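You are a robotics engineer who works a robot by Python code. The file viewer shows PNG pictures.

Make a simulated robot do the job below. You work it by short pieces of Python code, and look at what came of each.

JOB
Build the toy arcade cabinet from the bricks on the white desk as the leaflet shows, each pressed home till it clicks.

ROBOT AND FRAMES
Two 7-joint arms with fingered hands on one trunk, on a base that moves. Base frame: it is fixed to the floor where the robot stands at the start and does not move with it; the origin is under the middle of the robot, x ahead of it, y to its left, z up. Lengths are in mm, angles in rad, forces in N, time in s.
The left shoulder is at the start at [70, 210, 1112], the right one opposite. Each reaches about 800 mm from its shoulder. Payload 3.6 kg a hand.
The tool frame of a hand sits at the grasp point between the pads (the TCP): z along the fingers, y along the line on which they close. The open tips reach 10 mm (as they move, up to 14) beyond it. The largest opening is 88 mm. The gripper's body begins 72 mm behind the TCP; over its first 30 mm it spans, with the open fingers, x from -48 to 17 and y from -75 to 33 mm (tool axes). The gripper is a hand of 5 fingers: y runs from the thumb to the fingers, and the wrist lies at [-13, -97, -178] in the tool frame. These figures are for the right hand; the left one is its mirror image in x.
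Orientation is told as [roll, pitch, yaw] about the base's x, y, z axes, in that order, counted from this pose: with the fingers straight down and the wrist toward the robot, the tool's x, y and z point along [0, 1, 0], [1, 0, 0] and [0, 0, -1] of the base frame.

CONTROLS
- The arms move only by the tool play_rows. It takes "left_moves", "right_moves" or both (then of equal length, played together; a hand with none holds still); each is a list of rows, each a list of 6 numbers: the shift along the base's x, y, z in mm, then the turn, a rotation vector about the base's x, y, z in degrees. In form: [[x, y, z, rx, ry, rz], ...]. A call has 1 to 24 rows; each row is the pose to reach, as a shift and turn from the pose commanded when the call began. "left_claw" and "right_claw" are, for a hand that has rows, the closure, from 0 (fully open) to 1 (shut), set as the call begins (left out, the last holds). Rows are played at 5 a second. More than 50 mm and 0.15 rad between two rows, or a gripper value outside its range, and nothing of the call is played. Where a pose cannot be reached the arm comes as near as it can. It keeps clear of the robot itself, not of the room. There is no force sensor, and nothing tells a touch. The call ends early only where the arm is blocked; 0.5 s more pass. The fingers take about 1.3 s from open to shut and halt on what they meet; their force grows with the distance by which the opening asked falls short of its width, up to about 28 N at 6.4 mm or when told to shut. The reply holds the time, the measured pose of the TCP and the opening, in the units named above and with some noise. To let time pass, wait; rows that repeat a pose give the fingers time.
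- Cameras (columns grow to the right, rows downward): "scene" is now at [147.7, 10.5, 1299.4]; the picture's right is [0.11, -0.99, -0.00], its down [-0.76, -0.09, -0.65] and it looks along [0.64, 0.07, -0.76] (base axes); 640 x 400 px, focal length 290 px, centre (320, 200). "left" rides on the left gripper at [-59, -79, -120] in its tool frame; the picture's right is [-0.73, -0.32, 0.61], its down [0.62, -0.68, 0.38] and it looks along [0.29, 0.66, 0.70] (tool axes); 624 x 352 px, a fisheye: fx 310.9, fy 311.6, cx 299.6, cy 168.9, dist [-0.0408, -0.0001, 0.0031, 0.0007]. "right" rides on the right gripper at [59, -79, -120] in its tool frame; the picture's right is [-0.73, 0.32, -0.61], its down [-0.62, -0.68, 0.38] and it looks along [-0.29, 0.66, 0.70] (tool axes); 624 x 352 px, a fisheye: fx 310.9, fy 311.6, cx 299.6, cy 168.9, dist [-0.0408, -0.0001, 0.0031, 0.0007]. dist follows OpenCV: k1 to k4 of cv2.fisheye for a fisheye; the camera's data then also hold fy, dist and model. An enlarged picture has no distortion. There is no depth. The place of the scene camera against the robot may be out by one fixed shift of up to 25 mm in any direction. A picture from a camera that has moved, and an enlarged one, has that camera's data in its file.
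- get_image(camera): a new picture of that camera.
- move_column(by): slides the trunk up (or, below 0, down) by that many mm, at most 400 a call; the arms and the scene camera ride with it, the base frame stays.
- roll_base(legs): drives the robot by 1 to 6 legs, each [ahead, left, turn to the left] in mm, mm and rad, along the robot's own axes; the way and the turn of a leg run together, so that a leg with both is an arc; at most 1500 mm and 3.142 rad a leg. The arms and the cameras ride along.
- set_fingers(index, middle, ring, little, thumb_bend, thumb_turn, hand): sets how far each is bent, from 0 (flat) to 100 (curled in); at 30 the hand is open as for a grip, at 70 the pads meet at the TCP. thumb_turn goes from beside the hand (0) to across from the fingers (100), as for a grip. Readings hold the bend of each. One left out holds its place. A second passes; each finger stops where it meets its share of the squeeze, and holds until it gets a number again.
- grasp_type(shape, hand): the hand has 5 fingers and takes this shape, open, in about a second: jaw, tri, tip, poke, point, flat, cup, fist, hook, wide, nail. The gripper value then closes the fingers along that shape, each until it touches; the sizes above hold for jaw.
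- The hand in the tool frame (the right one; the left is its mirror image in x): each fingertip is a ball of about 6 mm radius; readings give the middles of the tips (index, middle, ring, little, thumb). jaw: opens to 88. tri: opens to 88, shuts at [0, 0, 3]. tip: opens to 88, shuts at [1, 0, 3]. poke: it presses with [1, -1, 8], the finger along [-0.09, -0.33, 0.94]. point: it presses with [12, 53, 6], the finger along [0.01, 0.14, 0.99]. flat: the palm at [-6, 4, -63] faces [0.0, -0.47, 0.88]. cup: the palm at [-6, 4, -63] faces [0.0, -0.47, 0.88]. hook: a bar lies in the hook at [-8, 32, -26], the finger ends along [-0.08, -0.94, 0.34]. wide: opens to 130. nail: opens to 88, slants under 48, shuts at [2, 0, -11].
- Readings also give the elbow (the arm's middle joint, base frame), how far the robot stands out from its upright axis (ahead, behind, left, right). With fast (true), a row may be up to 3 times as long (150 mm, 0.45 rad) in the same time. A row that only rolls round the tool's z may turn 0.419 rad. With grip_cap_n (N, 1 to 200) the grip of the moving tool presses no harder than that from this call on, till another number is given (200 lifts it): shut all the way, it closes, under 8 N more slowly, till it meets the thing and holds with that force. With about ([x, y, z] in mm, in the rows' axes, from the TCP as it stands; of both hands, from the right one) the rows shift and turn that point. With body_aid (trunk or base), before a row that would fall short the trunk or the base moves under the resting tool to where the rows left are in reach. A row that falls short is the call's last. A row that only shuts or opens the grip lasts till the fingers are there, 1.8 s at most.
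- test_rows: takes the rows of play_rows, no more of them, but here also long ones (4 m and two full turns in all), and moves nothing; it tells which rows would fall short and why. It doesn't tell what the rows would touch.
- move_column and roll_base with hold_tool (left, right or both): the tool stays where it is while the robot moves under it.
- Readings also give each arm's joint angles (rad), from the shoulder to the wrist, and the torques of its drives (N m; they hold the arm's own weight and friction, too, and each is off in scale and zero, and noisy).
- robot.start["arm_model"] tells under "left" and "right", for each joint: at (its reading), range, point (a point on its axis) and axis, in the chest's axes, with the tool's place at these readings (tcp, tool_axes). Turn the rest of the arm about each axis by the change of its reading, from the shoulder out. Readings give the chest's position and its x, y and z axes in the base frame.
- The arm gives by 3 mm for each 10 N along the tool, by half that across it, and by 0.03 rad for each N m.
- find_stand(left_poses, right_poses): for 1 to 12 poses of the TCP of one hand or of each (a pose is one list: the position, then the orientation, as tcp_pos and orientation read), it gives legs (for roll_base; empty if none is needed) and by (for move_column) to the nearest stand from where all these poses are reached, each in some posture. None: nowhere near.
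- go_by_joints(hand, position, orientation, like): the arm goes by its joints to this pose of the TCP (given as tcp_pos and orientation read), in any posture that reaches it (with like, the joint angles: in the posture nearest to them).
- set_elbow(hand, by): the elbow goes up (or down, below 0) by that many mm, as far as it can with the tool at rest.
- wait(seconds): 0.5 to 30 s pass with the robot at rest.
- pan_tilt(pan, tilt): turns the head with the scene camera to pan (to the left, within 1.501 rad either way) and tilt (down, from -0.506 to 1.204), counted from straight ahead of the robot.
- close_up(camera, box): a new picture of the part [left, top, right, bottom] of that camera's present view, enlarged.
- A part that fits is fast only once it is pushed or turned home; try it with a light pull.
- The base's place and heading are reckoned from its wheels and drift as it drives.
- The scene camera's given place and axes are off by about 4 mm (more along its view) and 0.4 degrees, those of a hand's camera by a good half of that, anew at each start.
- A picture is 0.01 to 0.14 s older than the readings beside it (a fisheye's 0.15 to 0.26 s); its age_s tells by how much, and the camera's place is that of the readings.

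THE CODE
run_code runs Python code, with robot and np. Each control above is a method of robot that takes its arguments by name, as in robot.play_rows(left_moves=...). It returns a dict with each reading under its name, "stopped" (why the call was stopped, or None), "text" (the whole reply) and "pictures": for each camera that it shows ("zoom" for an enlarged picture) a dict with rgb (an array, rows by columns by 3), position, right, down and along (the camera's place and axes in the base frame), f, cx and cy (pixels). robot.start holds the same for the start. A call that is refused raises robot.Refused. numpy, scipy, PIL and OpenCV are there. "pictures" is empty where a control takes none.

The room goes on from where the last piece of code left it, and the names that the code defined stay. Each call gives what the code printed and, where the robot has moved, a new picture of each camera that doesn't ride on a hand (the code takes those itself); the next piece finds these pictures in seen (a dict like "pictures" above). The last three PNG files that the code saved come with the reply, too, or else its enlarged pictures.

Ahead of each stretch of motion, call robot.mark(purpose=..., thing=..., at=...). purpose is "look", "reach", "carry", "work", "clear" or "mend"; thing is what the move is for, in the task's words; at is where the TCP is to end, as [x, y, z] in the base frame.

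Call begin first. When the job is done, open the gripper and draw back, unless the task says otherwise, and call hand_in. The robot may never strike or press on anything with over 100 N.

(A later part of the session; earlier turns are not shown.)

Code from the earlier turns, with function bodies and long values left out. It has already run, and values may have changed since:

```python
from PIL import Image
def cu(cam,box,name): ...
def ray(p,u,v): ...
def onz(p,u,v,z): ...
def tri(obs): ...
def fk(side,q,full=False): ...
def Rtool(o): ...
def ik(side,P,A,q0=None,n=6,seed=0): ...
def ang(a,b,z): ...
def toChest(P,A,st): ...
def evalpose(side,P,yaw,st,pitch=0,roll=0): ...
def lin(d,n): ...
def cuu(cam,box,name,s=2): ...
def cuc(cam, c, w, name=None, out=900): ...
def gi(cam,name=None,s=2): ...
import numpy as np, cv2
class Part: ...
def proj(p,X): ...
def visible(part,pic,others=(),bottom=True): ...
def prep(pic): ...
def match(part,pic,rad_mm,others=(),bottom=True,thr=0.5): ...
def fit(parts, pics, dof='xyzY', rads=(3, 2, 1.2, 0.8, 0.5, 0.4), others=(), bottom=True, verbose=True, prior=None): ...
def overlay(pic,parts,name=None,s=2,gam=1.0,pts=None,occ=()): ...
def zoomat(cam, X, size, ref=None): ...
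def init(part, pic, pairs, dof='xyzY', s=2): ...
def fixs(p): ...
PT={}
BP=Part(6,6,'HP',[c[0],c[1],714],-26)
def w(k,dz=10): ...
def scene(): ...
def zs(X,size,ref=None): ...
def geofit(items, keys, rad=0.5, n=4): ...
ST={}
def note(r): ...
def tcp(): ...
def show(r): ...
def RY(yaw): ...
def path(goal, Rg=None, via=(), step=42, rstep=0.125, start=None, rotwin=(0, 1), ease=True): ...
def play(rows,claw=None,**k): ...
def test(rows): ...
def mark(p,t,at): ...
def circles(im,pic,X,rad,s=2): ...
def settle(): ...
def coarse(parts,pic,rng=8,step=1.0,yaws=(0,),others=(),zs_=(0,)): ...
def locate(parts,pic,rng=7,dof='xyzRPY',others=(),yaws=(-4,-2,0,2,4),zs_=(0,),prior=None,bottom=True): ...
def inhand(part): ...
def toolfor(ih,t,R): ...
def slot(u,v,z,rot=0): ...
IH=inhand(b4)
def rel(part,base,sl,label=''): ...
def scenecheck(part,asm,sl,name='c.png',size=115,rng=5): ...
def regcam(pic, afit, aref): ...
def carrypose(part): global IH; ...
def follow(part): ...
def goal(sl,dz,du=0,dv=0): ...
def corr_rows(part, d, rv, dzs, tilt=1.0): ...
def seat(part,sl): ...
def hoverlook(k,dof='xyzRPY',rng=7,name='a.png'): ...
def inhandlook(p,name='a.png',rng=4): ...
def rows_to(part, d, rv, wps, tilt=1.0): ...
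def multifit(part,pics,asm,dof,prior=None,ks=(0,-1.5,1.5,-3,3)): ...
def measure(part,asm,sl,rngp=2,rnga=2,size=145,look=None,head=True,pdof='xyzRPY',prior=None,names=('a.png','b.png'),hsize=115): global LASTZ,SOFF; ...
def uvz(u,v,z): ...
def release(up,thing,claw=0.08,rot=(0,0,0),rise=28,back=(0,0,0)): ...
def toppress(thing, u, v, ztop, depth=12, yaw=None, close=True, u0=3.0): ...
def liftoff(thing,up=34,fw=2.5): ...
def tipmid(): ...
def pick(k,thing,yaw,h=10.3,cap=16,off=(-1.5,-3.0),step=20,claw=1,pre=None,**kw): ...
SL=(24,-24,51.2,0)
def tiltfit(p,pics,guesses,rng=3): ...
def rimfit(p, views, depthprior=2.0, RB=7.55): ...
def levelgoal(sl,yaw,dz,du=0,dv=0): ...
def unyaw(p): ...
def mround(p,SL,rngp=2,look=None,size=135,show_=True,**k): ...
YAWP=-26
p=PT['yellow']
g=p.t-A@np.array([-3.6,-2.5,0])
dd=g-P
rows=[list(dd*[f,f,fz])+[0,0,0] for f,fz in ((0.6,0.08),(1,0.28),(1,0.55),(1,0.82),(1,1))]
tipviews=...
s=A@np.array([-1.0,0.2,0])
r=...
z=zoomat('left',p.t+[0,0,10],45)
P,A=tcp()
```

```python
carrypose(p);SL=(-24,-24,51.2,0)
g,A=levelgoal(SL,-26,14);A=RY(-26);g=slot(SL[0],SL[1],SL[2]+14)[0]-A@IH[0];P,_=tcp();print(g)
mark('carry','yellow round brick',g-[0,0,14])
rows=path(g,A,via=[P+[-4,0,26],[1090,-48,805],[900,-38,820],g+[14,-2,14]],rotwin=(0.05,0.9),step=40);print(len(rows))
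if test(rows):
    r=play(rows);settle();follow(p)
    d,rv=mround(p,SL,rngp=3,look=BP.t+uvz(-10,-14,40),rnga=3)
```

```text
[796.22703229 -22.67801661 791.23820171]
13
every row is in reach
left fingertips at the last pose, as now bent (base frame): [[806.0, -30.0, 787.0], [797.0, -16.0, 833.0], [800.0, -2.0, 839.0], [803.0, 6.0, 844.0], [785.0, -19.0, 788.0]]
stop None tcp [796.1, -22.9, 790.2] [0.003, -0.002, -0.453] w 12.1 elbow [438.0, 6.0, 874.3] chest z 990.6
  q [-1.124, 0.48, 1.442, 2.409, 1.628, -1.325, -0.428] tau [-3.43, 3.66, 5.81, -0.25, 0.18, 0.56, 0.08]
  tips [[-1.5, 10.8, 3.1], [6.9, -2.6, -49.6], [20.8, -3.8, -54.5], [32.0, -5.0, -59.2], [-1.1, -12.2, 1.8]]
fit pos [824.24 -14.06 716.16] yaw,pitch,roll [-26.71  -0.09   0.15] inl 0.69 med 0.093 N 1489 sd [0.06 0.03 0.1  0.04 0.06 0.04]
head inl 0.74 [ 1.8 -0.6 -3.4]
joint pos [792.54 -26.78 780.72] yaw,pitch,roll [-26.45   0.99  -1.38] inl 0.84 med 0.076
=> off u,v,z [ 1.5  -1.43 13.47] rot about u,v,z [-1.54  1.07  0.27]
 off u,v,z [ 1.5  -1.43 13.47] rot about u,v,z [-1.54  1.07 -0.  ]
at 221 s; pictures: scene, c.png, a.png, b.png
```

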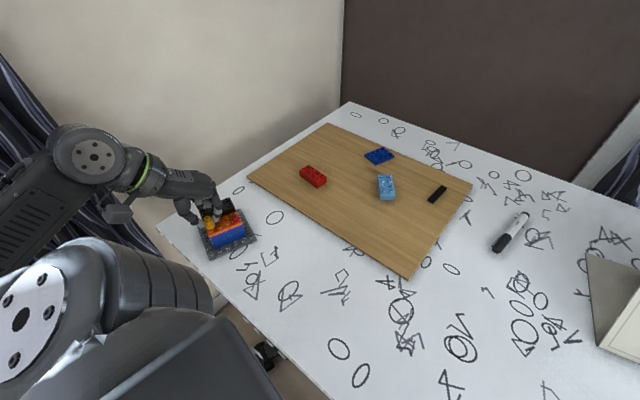

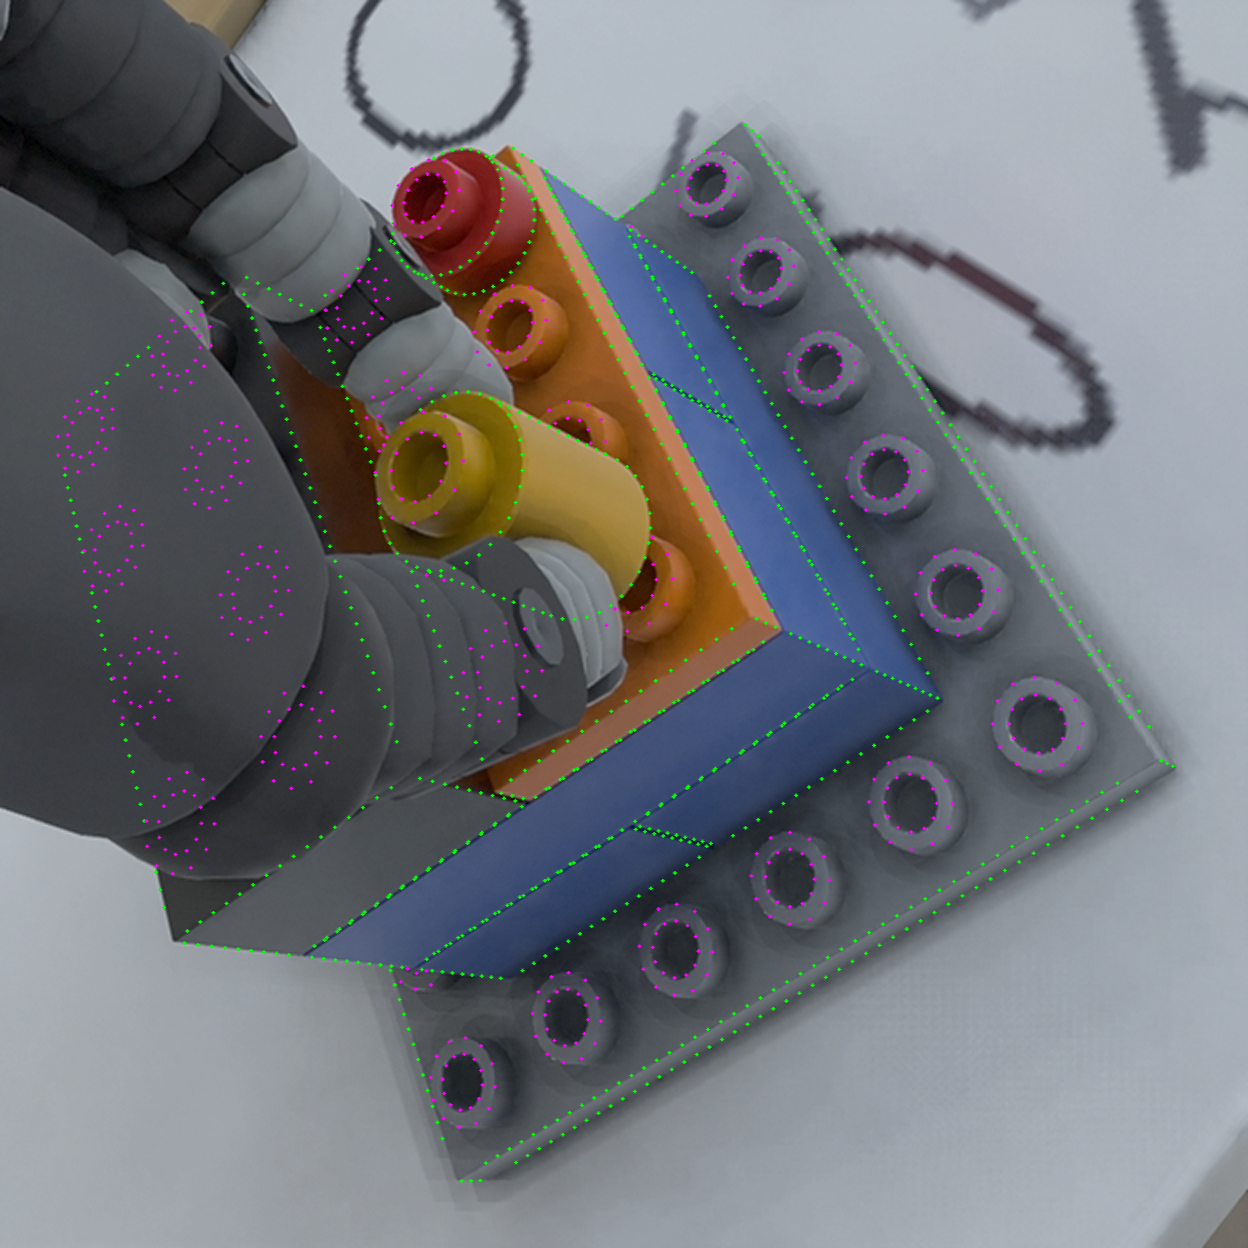

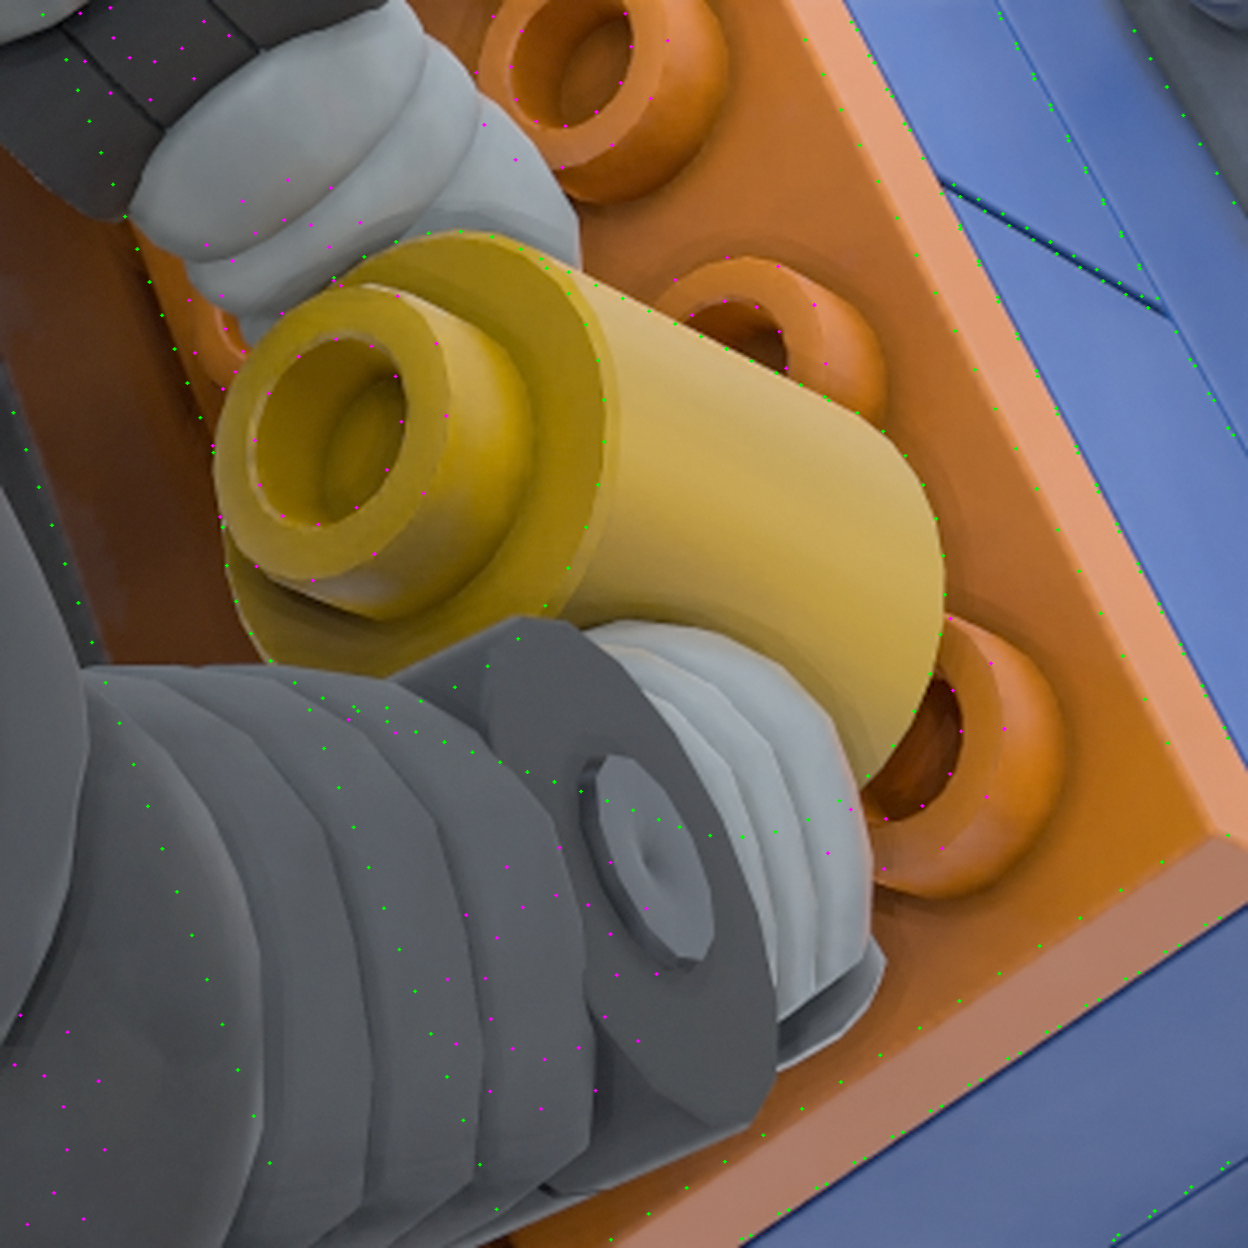

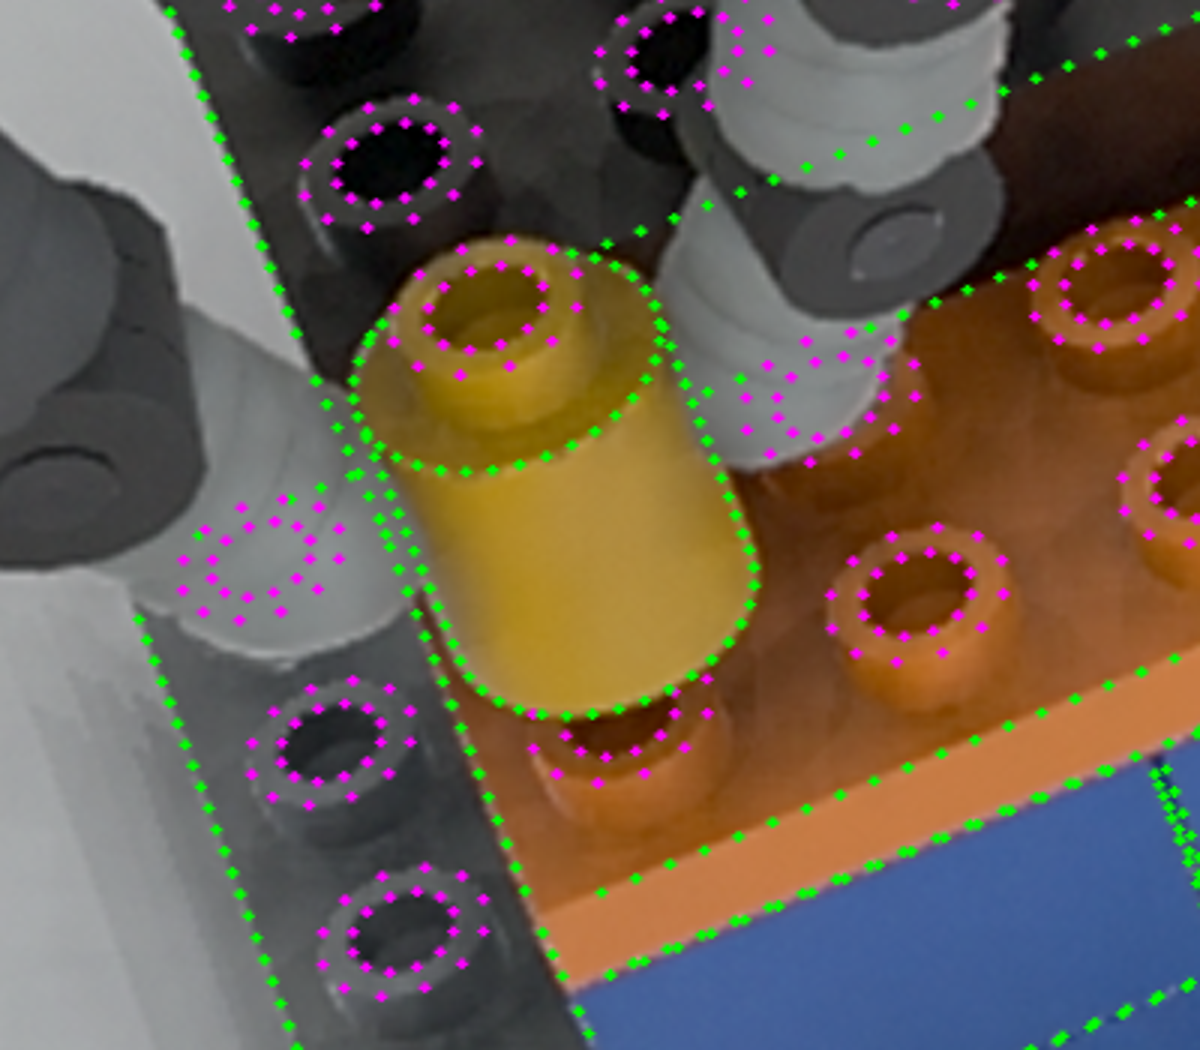

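```python
carrypose(p)
rows=rows_to(p,d,rv,[(0.1,-0.1,9.5),(0,0.1,5.4)],tilt=0.5)
r=play(rows);settle();follow(p)
d,rv=mround(p,SL,look=BP.t+uvz(-10,-14,40))
```

```text
stop None tcp [795.7, -20.9, 782.1] [0.016, -0.011, -0.456] w 12.1 elbow [436.4, 1.3, 873.7] chest z 990.6
  q [-1.115, 0.456, 1.414, 2.407, 1.604, -1.306, -0.461] tau [-3.11, 3.11, 5.95, 0.85, 0.19, 0.62, 0.0]
  tips [[-1.5, 10.8, 3.1], [6.9, -2.6, -49.6], [20.8, -3.8, -54.5], [32.0, -5.0, -59.2], [-1.1, -12.2, 1.8]]
fit pos [824.37 -13.08 714.94] yaw,pitch,roll [-26.75  -0.05   0.11] inl 0.66 med 0.088 N 1487 sd [0.06 0.03 0.09 0.04 0.06 0.04]
head inl 0.74 [ 1.6 -1.5 -2.2]
joint pos [791.68 -23.46 771.2 ] yaw,pitch,roll [-26.71   0.57  -0.62] inl 0.84 med 0.075
=> off u,v,z [-0.47  0.13  5.13] rot about u,v,z [-0.73  0.62  0.04]
 off u,v,z [-0.47  0.13  5.13] rot about u,v,z [-0.73  0.62 -0.  ]
at 222 s; pictures: scene, c.png, a.png, b.png
```

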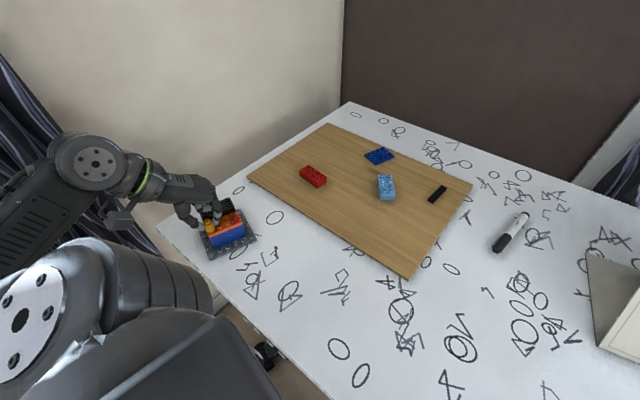

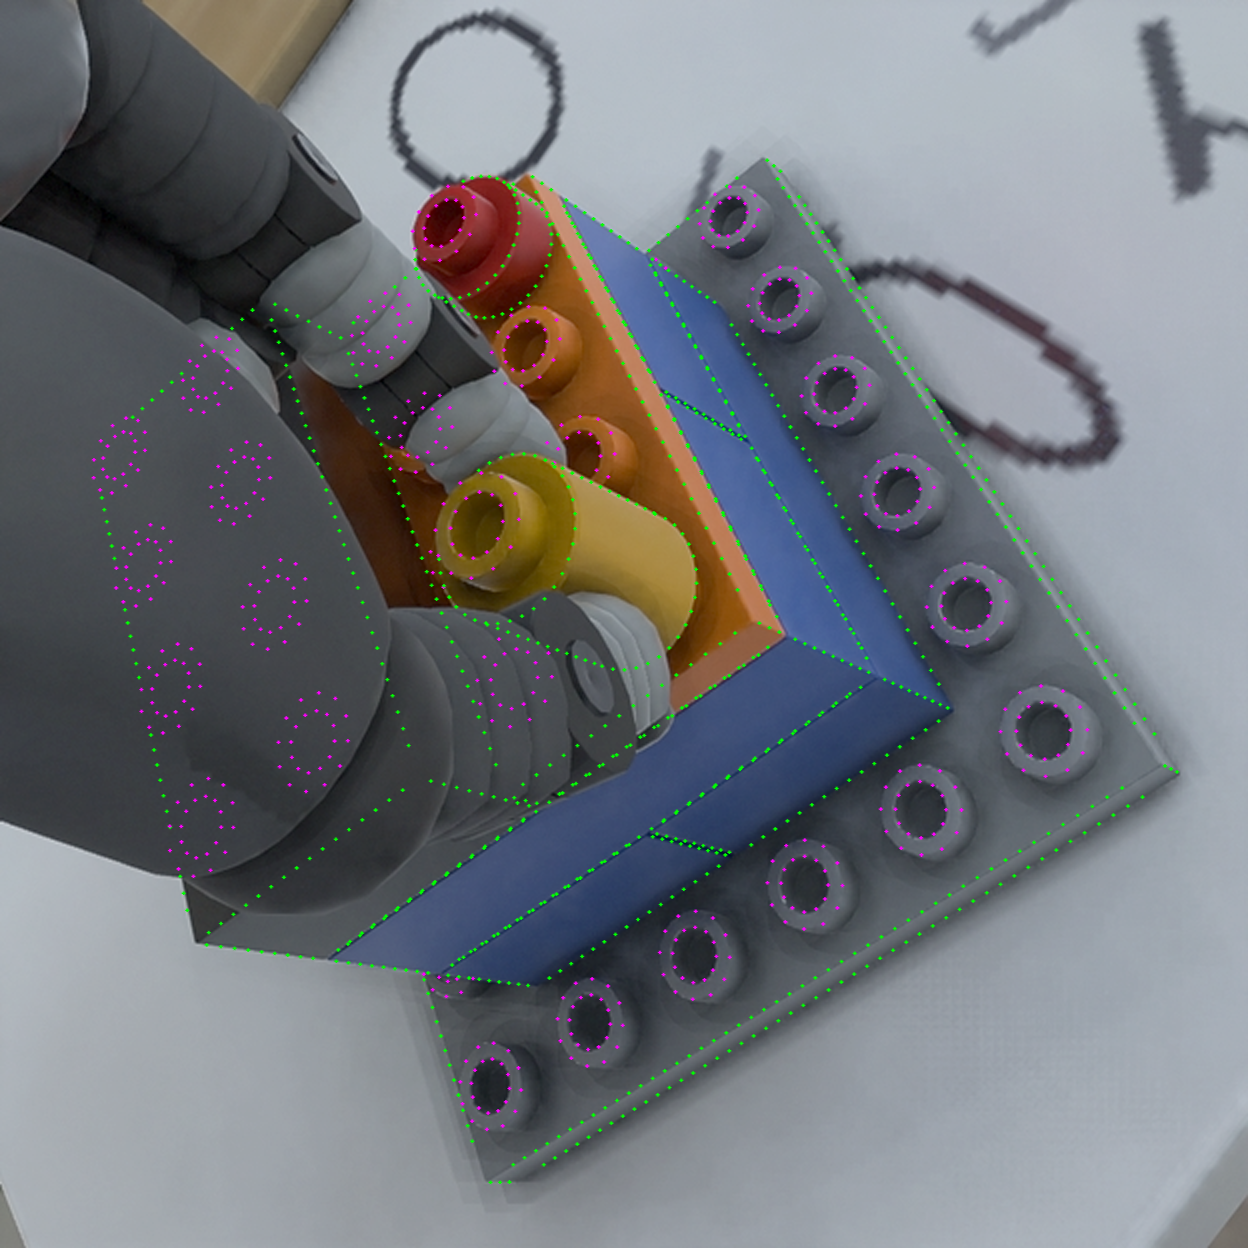

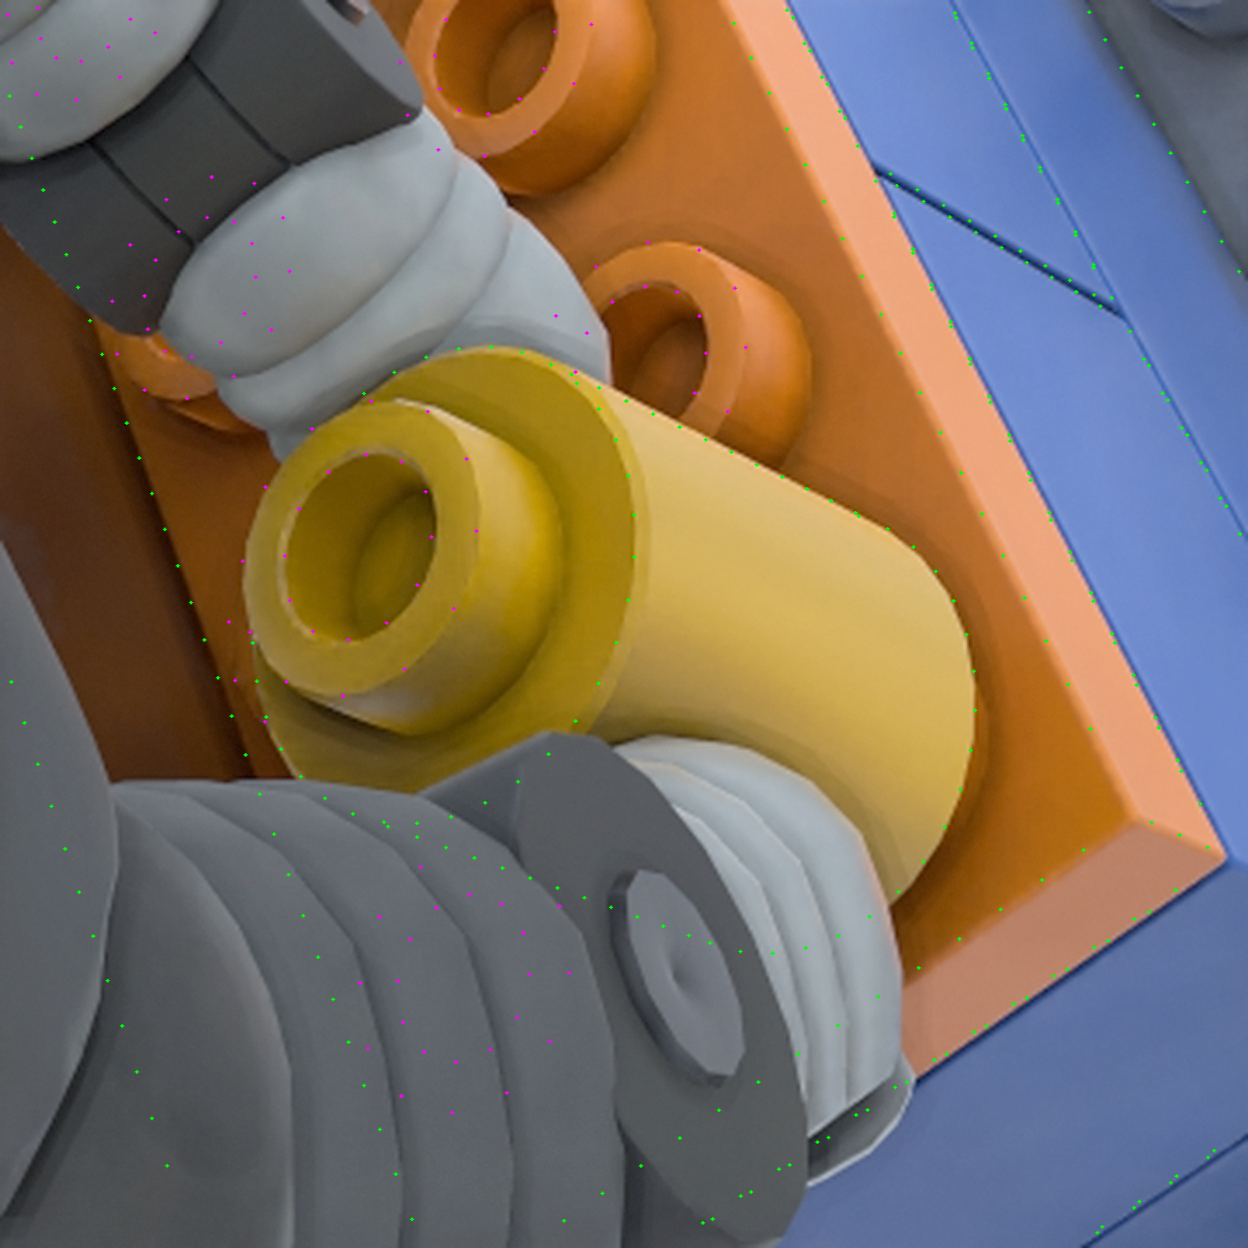

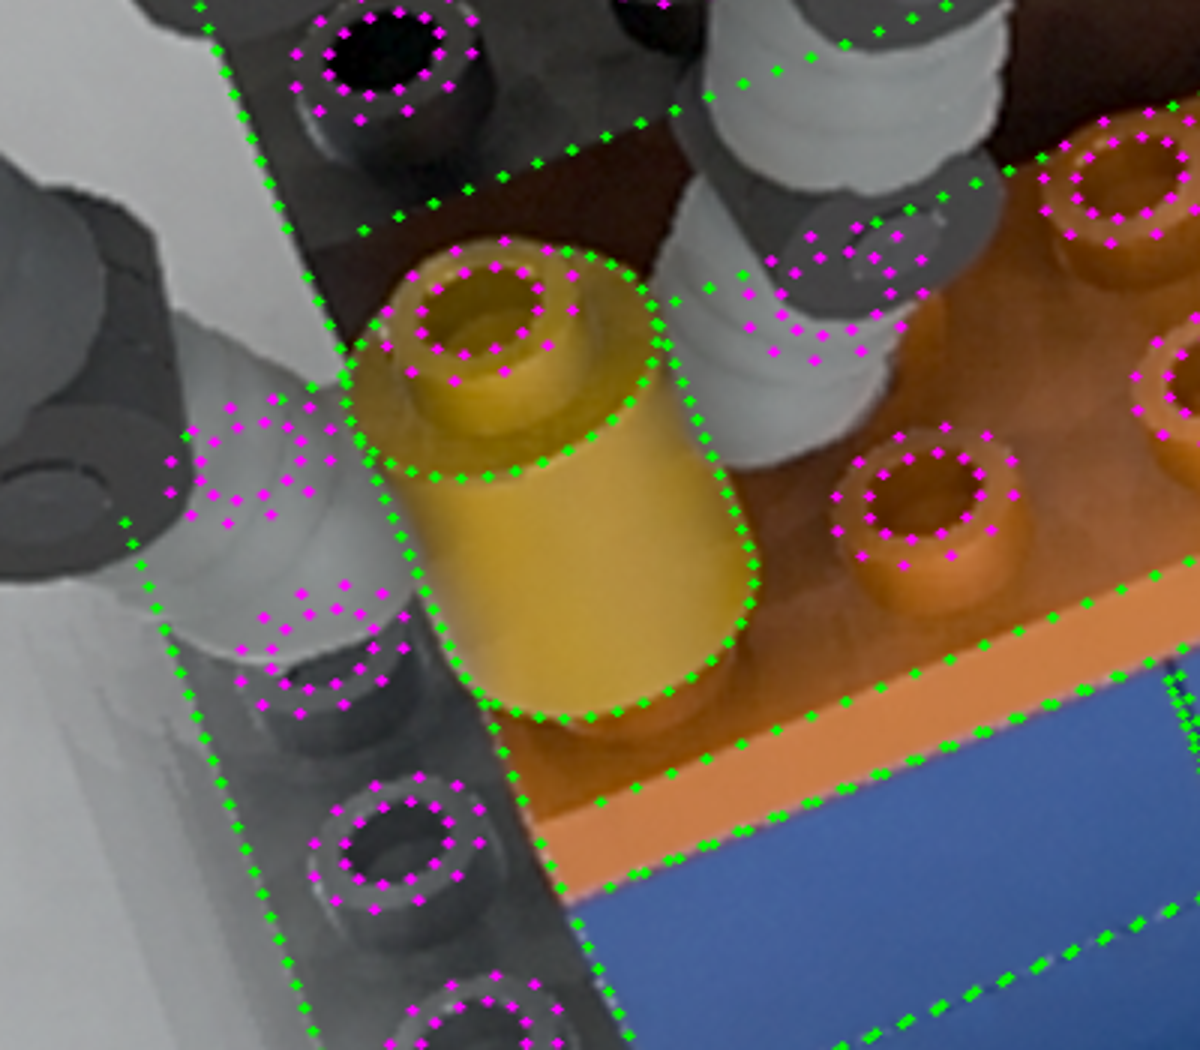

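```python
carrypose(p)
rows=rows_to(p,d,rv,[(0,0,4.6),(0,0,3),(0,0,1.4)],tilt=0)
r=play(rows);settle();follow(p)
d,rv=mround(p,SL,look=BP.t+uvz(-10,-14,40))
Image.new('RGB',(8,8)).save('c.png');Image.open('b.png').save('b.png');Image.open('a.png').save('a.png')
```

```text
stop None tcp [795.1, -22.4, 779.5] [0.016, -0.011, -0.456] w 12.1 elbow [432.8, 0.6, 868.6] chest z 990.6
  q [-1.114, 0.454, 1.4, 2.409, 1.595, -1.3, -0.463] tau [-3.95, 2.77, 4.54, 0.05, 0.08, 0.3, -0.01]
  tips [[-1.5, 10.8, 3.1], [6.9, -2.6, -49.6], [20.8, -3.8, -54.5], [32.0, -5.0, -59.2], [0.2, -12.0, 2.5]]
fit pos [823.91 -11.73 715.19] yaw,pitch,roll [-2.658e+01  1.000e-02  1.500e-01] inl 0.66 med 0.083 N 1495 sd [0.06 0.03 0.09 0.04 0.06 0.04]
head inl 0.71 [ 2.5 -2.8 -2.7]
joint pos [791.4  -22.82 769.18] yaw,pitch,roll [-26.73   0.86   0.82] inl 0.84 med 0.090
=> off u,v,z [-0.12 -0.33  2.84] rot about u,v,z [ 0.67  0.85 -0.16]
 off u,v,z [-0.12 -0.33  2.84] rot about u,v,z [0.67 0.85 0.  ]
at 224 s; pictures: scene, c.png, b.png, a.png
```

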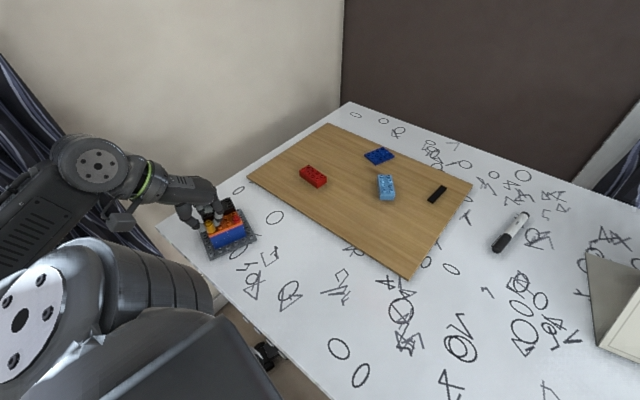

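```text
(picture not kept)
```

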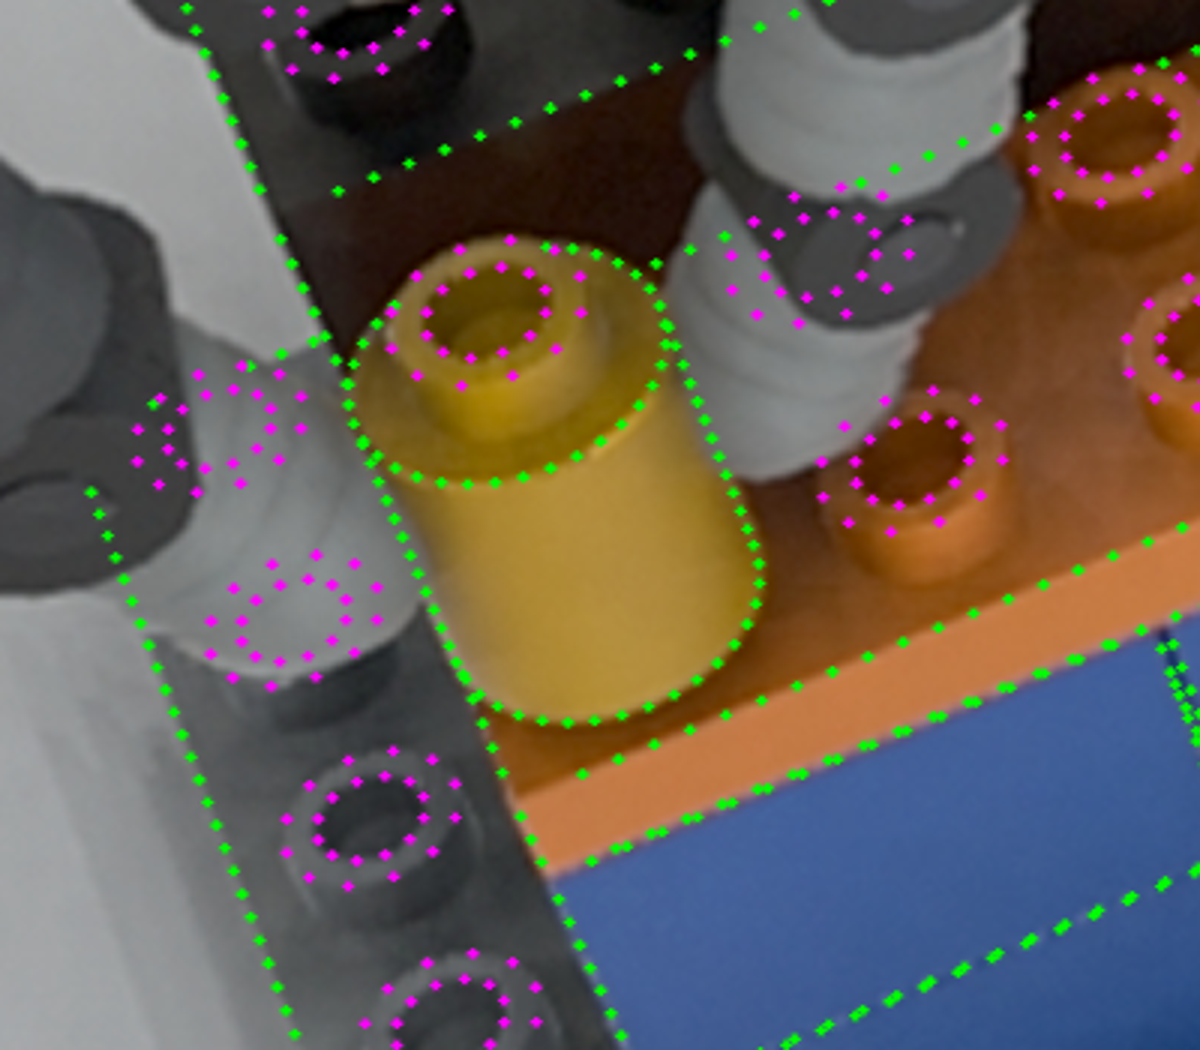

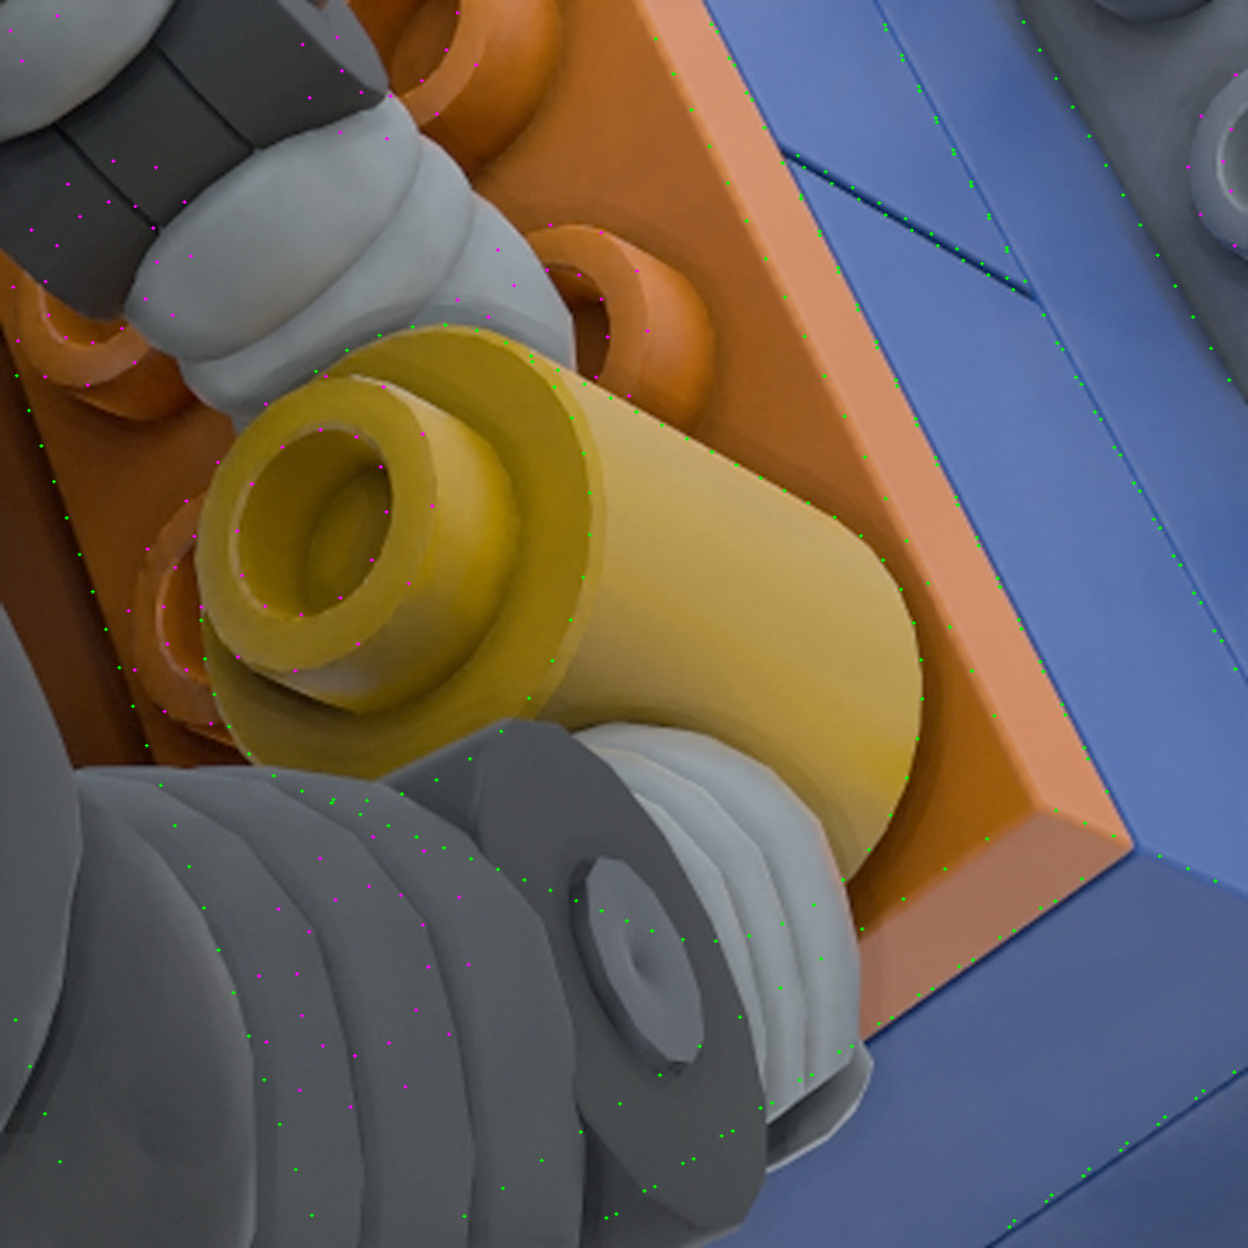

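```python
P0,_=tcp();mark('work','yellow round brick',P0-[0,0,2.8])
s=uvz(0,0.3,0)
r=play([list(s+[0,0,z])+[0,0,0] for z in (-1.5,-3.4,-5.2)],claw=1,grip_cap_n=11);r=settle();show(r)
GIVE=tcp()[0][2]-(P0[2]-1.2-5.2);print('give',GIVE)
p.t=slot(*SL)[0]+[0,0,0.4];d,rv=mround(p,SL,look=BP.t+uvz(-10,-14,40))
Image.new('RGB',(8,8)).save('c.png');Image.open('b.png').save('b.png');Image.open('a.png').save('a.png')
```

```text
stop None tcp [796.3, -22.2, 776.0] [0.017, -0.011, -0.457] w 12.1 elbow [434.8, -3.9, 867.1] chest z 990.7
  q [-1.11, 0.449, 1.388, 2.405, 1.585, -1.293, -0.471] tau [-3.95, 2.47, 3.9, 0.29, 0.07, 0.09, -0.04]
  tips [[-1.5, 10.8, 3.1], [6.9, -2.6, -49.6], [20.8, -3.8, -54.5], [32.0, -5.0, -59.2], [0.2, -12.0, 2.5]]
stop None tcp [796.3, -22.2, 775.9] [0.017, -0.011, -0.456] w 12.1 elbow [432.9, -0.4, 870.3] chest z 989.2
  q [-1.11, 0.449, 1.386, 2.405, 1.585, -1.293, -0.471] tau [-4.66, 3.17, 3.96, 0.39, 0.14, -0.02, -0.02]
  tips [[-1.5, 10.8, 3.1], [6.9, -2.6, -49.6], [20.8, -3.8, -54.5], [32.0, -5.0, -59.2], [0.2, -12.0, 2.5]]
give 2.900000000000091
fit pos [823.32 -13.33 714.15] yaw,pitch,roll [-26.49   0.05   0.2 ] inl 0.66 med 0.084 N 1495 sd [0.06 0.03 0.09 0.04 0.07 0.04]
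head inl 0.70 [ 3.1 -1.4 -1.7]
joint pos [790.72 -24.58 765.46] yaw,pitch,roll [-26.59   0.23  -0.72] inl 0.82 med 0.088
=> off u,v,z [-0.2  -0.44  0.17] rot about u,v,z [-0.92  0.18 -0.1 ]
 off u,v,z [-0.2  -0.44  0.17] rot about u,v,z [-0.92  0.18 -0.  ]
at 225 s; pictures: scene, c.png, b.png, a.png
```

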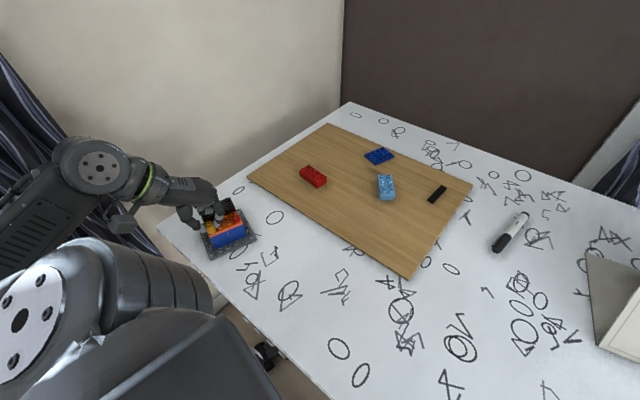

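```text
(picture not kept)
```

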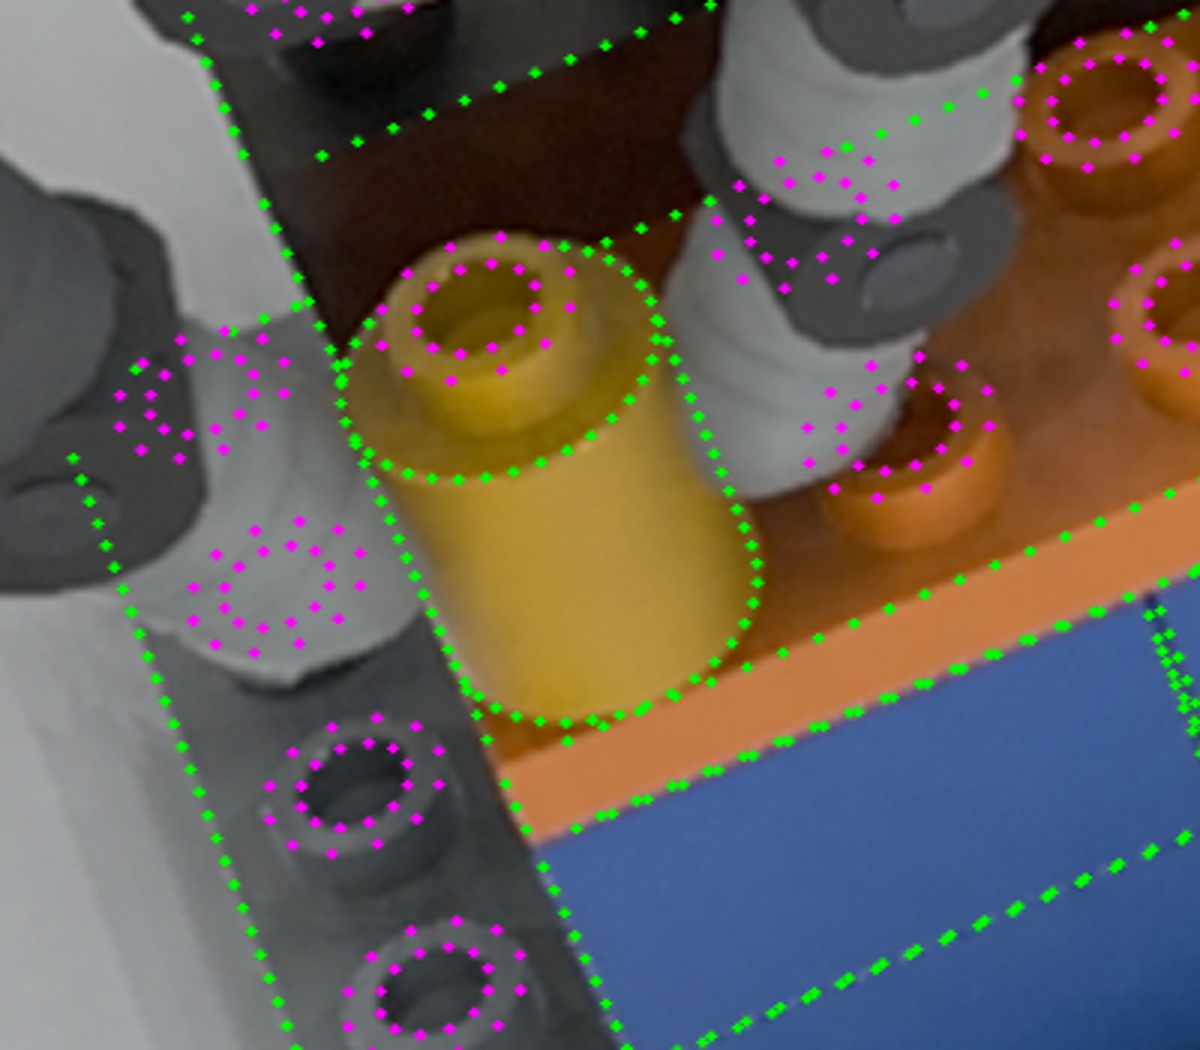

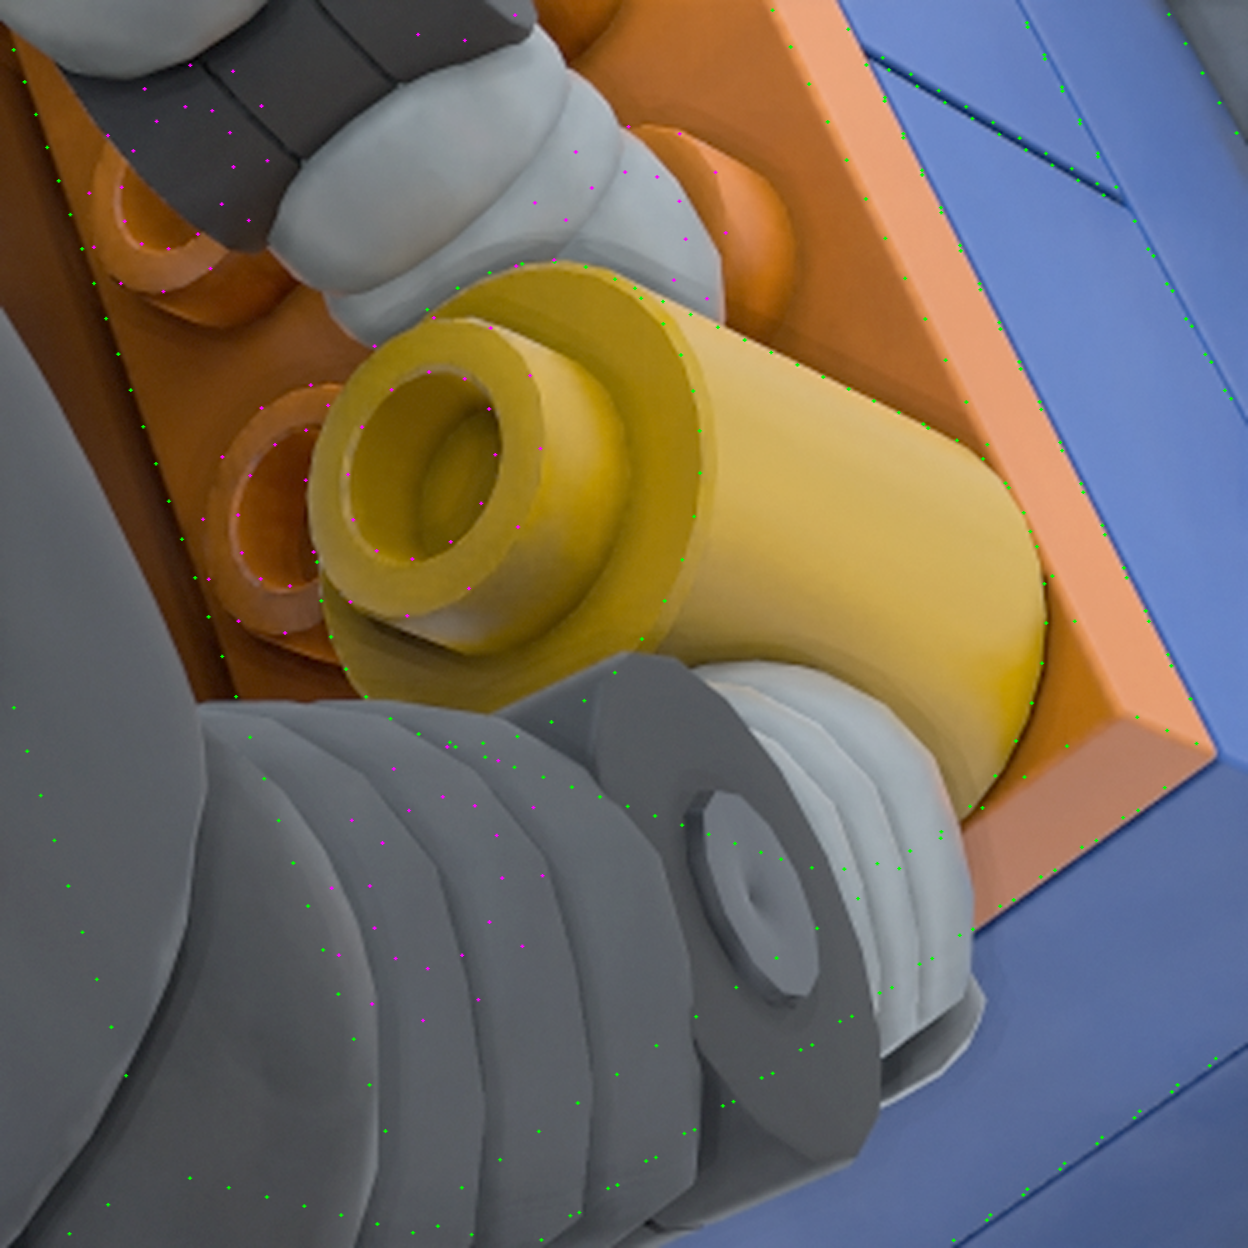

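```python
P0,_=tcp();mark('work','yellow round brick',P0+[0,0,2]);B0=BP.copy()
r=play([[0,0,z,0,0,0] for z in (2.8,5.4)]);r=settle();show(r)
print('rose',tcp()[0]-P0)
d,rv=mround(p,SL,look=BP.t+uvz(-10,-14,40));print(B0,BP)
Image.new('RGB',(8,8)).save('c.png');Image.open('b.png').save('b.png');Image.open('a.png').save('a.png')
```

```text
stop None tcp [797.0, -22.3, 777.2] [0.016, -0.011, -0.456] w 12.4 elbow [434.2, -0.4, 867.4] chest z 990.5
  q [-1.112, 0.454, 1.398, 2.407, 1.592, -1.3, -0.463] tau [-4.51, 3.69, 6.35, 0.62, 0.39, 0.55, 0.12]
  tips [[-1.5, 10.8, 3.1], [6.9, -2.6, -49.6], [20.8, -3.8, -54.5], [32.0, -5.0, -59.2], [-1.6, -12.8, 2.0]]
stop None tcp [797.1, -22.2, 777.3] [0.016, -0.011, -0.456] w 12.1 elbow [434.2, -0.4, 867.4] chest z 990.6
  q [-1.112, 0.456, 1.398, 2.407, 1.592, -1.3, -0.463] tau [-3.96, 3.91, 6.48, 0.7, 0.31, 0.55, -0.02]
  tips [[-1.5, 10.8, 3.1], [6.9, -2.6, -49.6], [20.8, -3.8, -54.5], [32.0, -5.0, -59.2], [-1.6, -12.8, 2.0]]
rose [0.8 0.  1.4]
fit pos [820.62 -12.56 716.44] yaw,pitch,roll [-25.75  -0.22  -0.09] inl 0.31 med 0.207 N 1497 sd [0.09 0.06 0.15 0.09 0.12 0.09]
head inl 0.44 [ 4.4 -1.5 -1.9]
joint pos [792.97 -25.34 765.67] yaw,pitch,roll [-26.6    2.66  -3.21] inl 0.66 med 0.123
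=> off u,v,z [ 4.83  0.4  -1.93] rot about u,v,z [-3.1   2.9  -0.76]
 off u,v,z [ 4.83  0.4  -1.93] rot about u,v,z [-3.08  2.92  0.  ]
pos [823.32 -13.33 714.15] yaw,pitch,roll [-26.49   0.05   0.2 ] pos [820.62 -12.56 716.44] yaw,pitch,roll [-25.75  -0.22  -0.09]
at 227 s; pictures: scene, c.png, b.png, a.png
```

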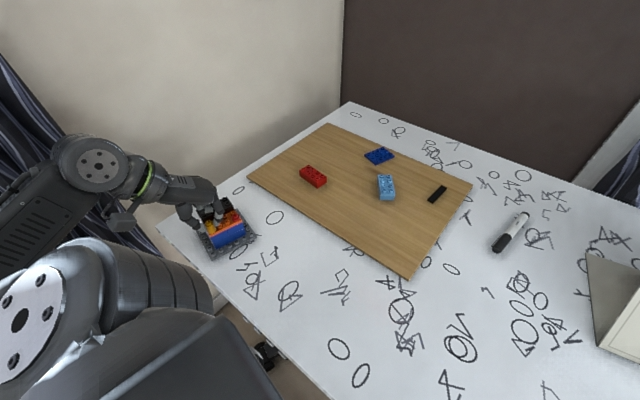

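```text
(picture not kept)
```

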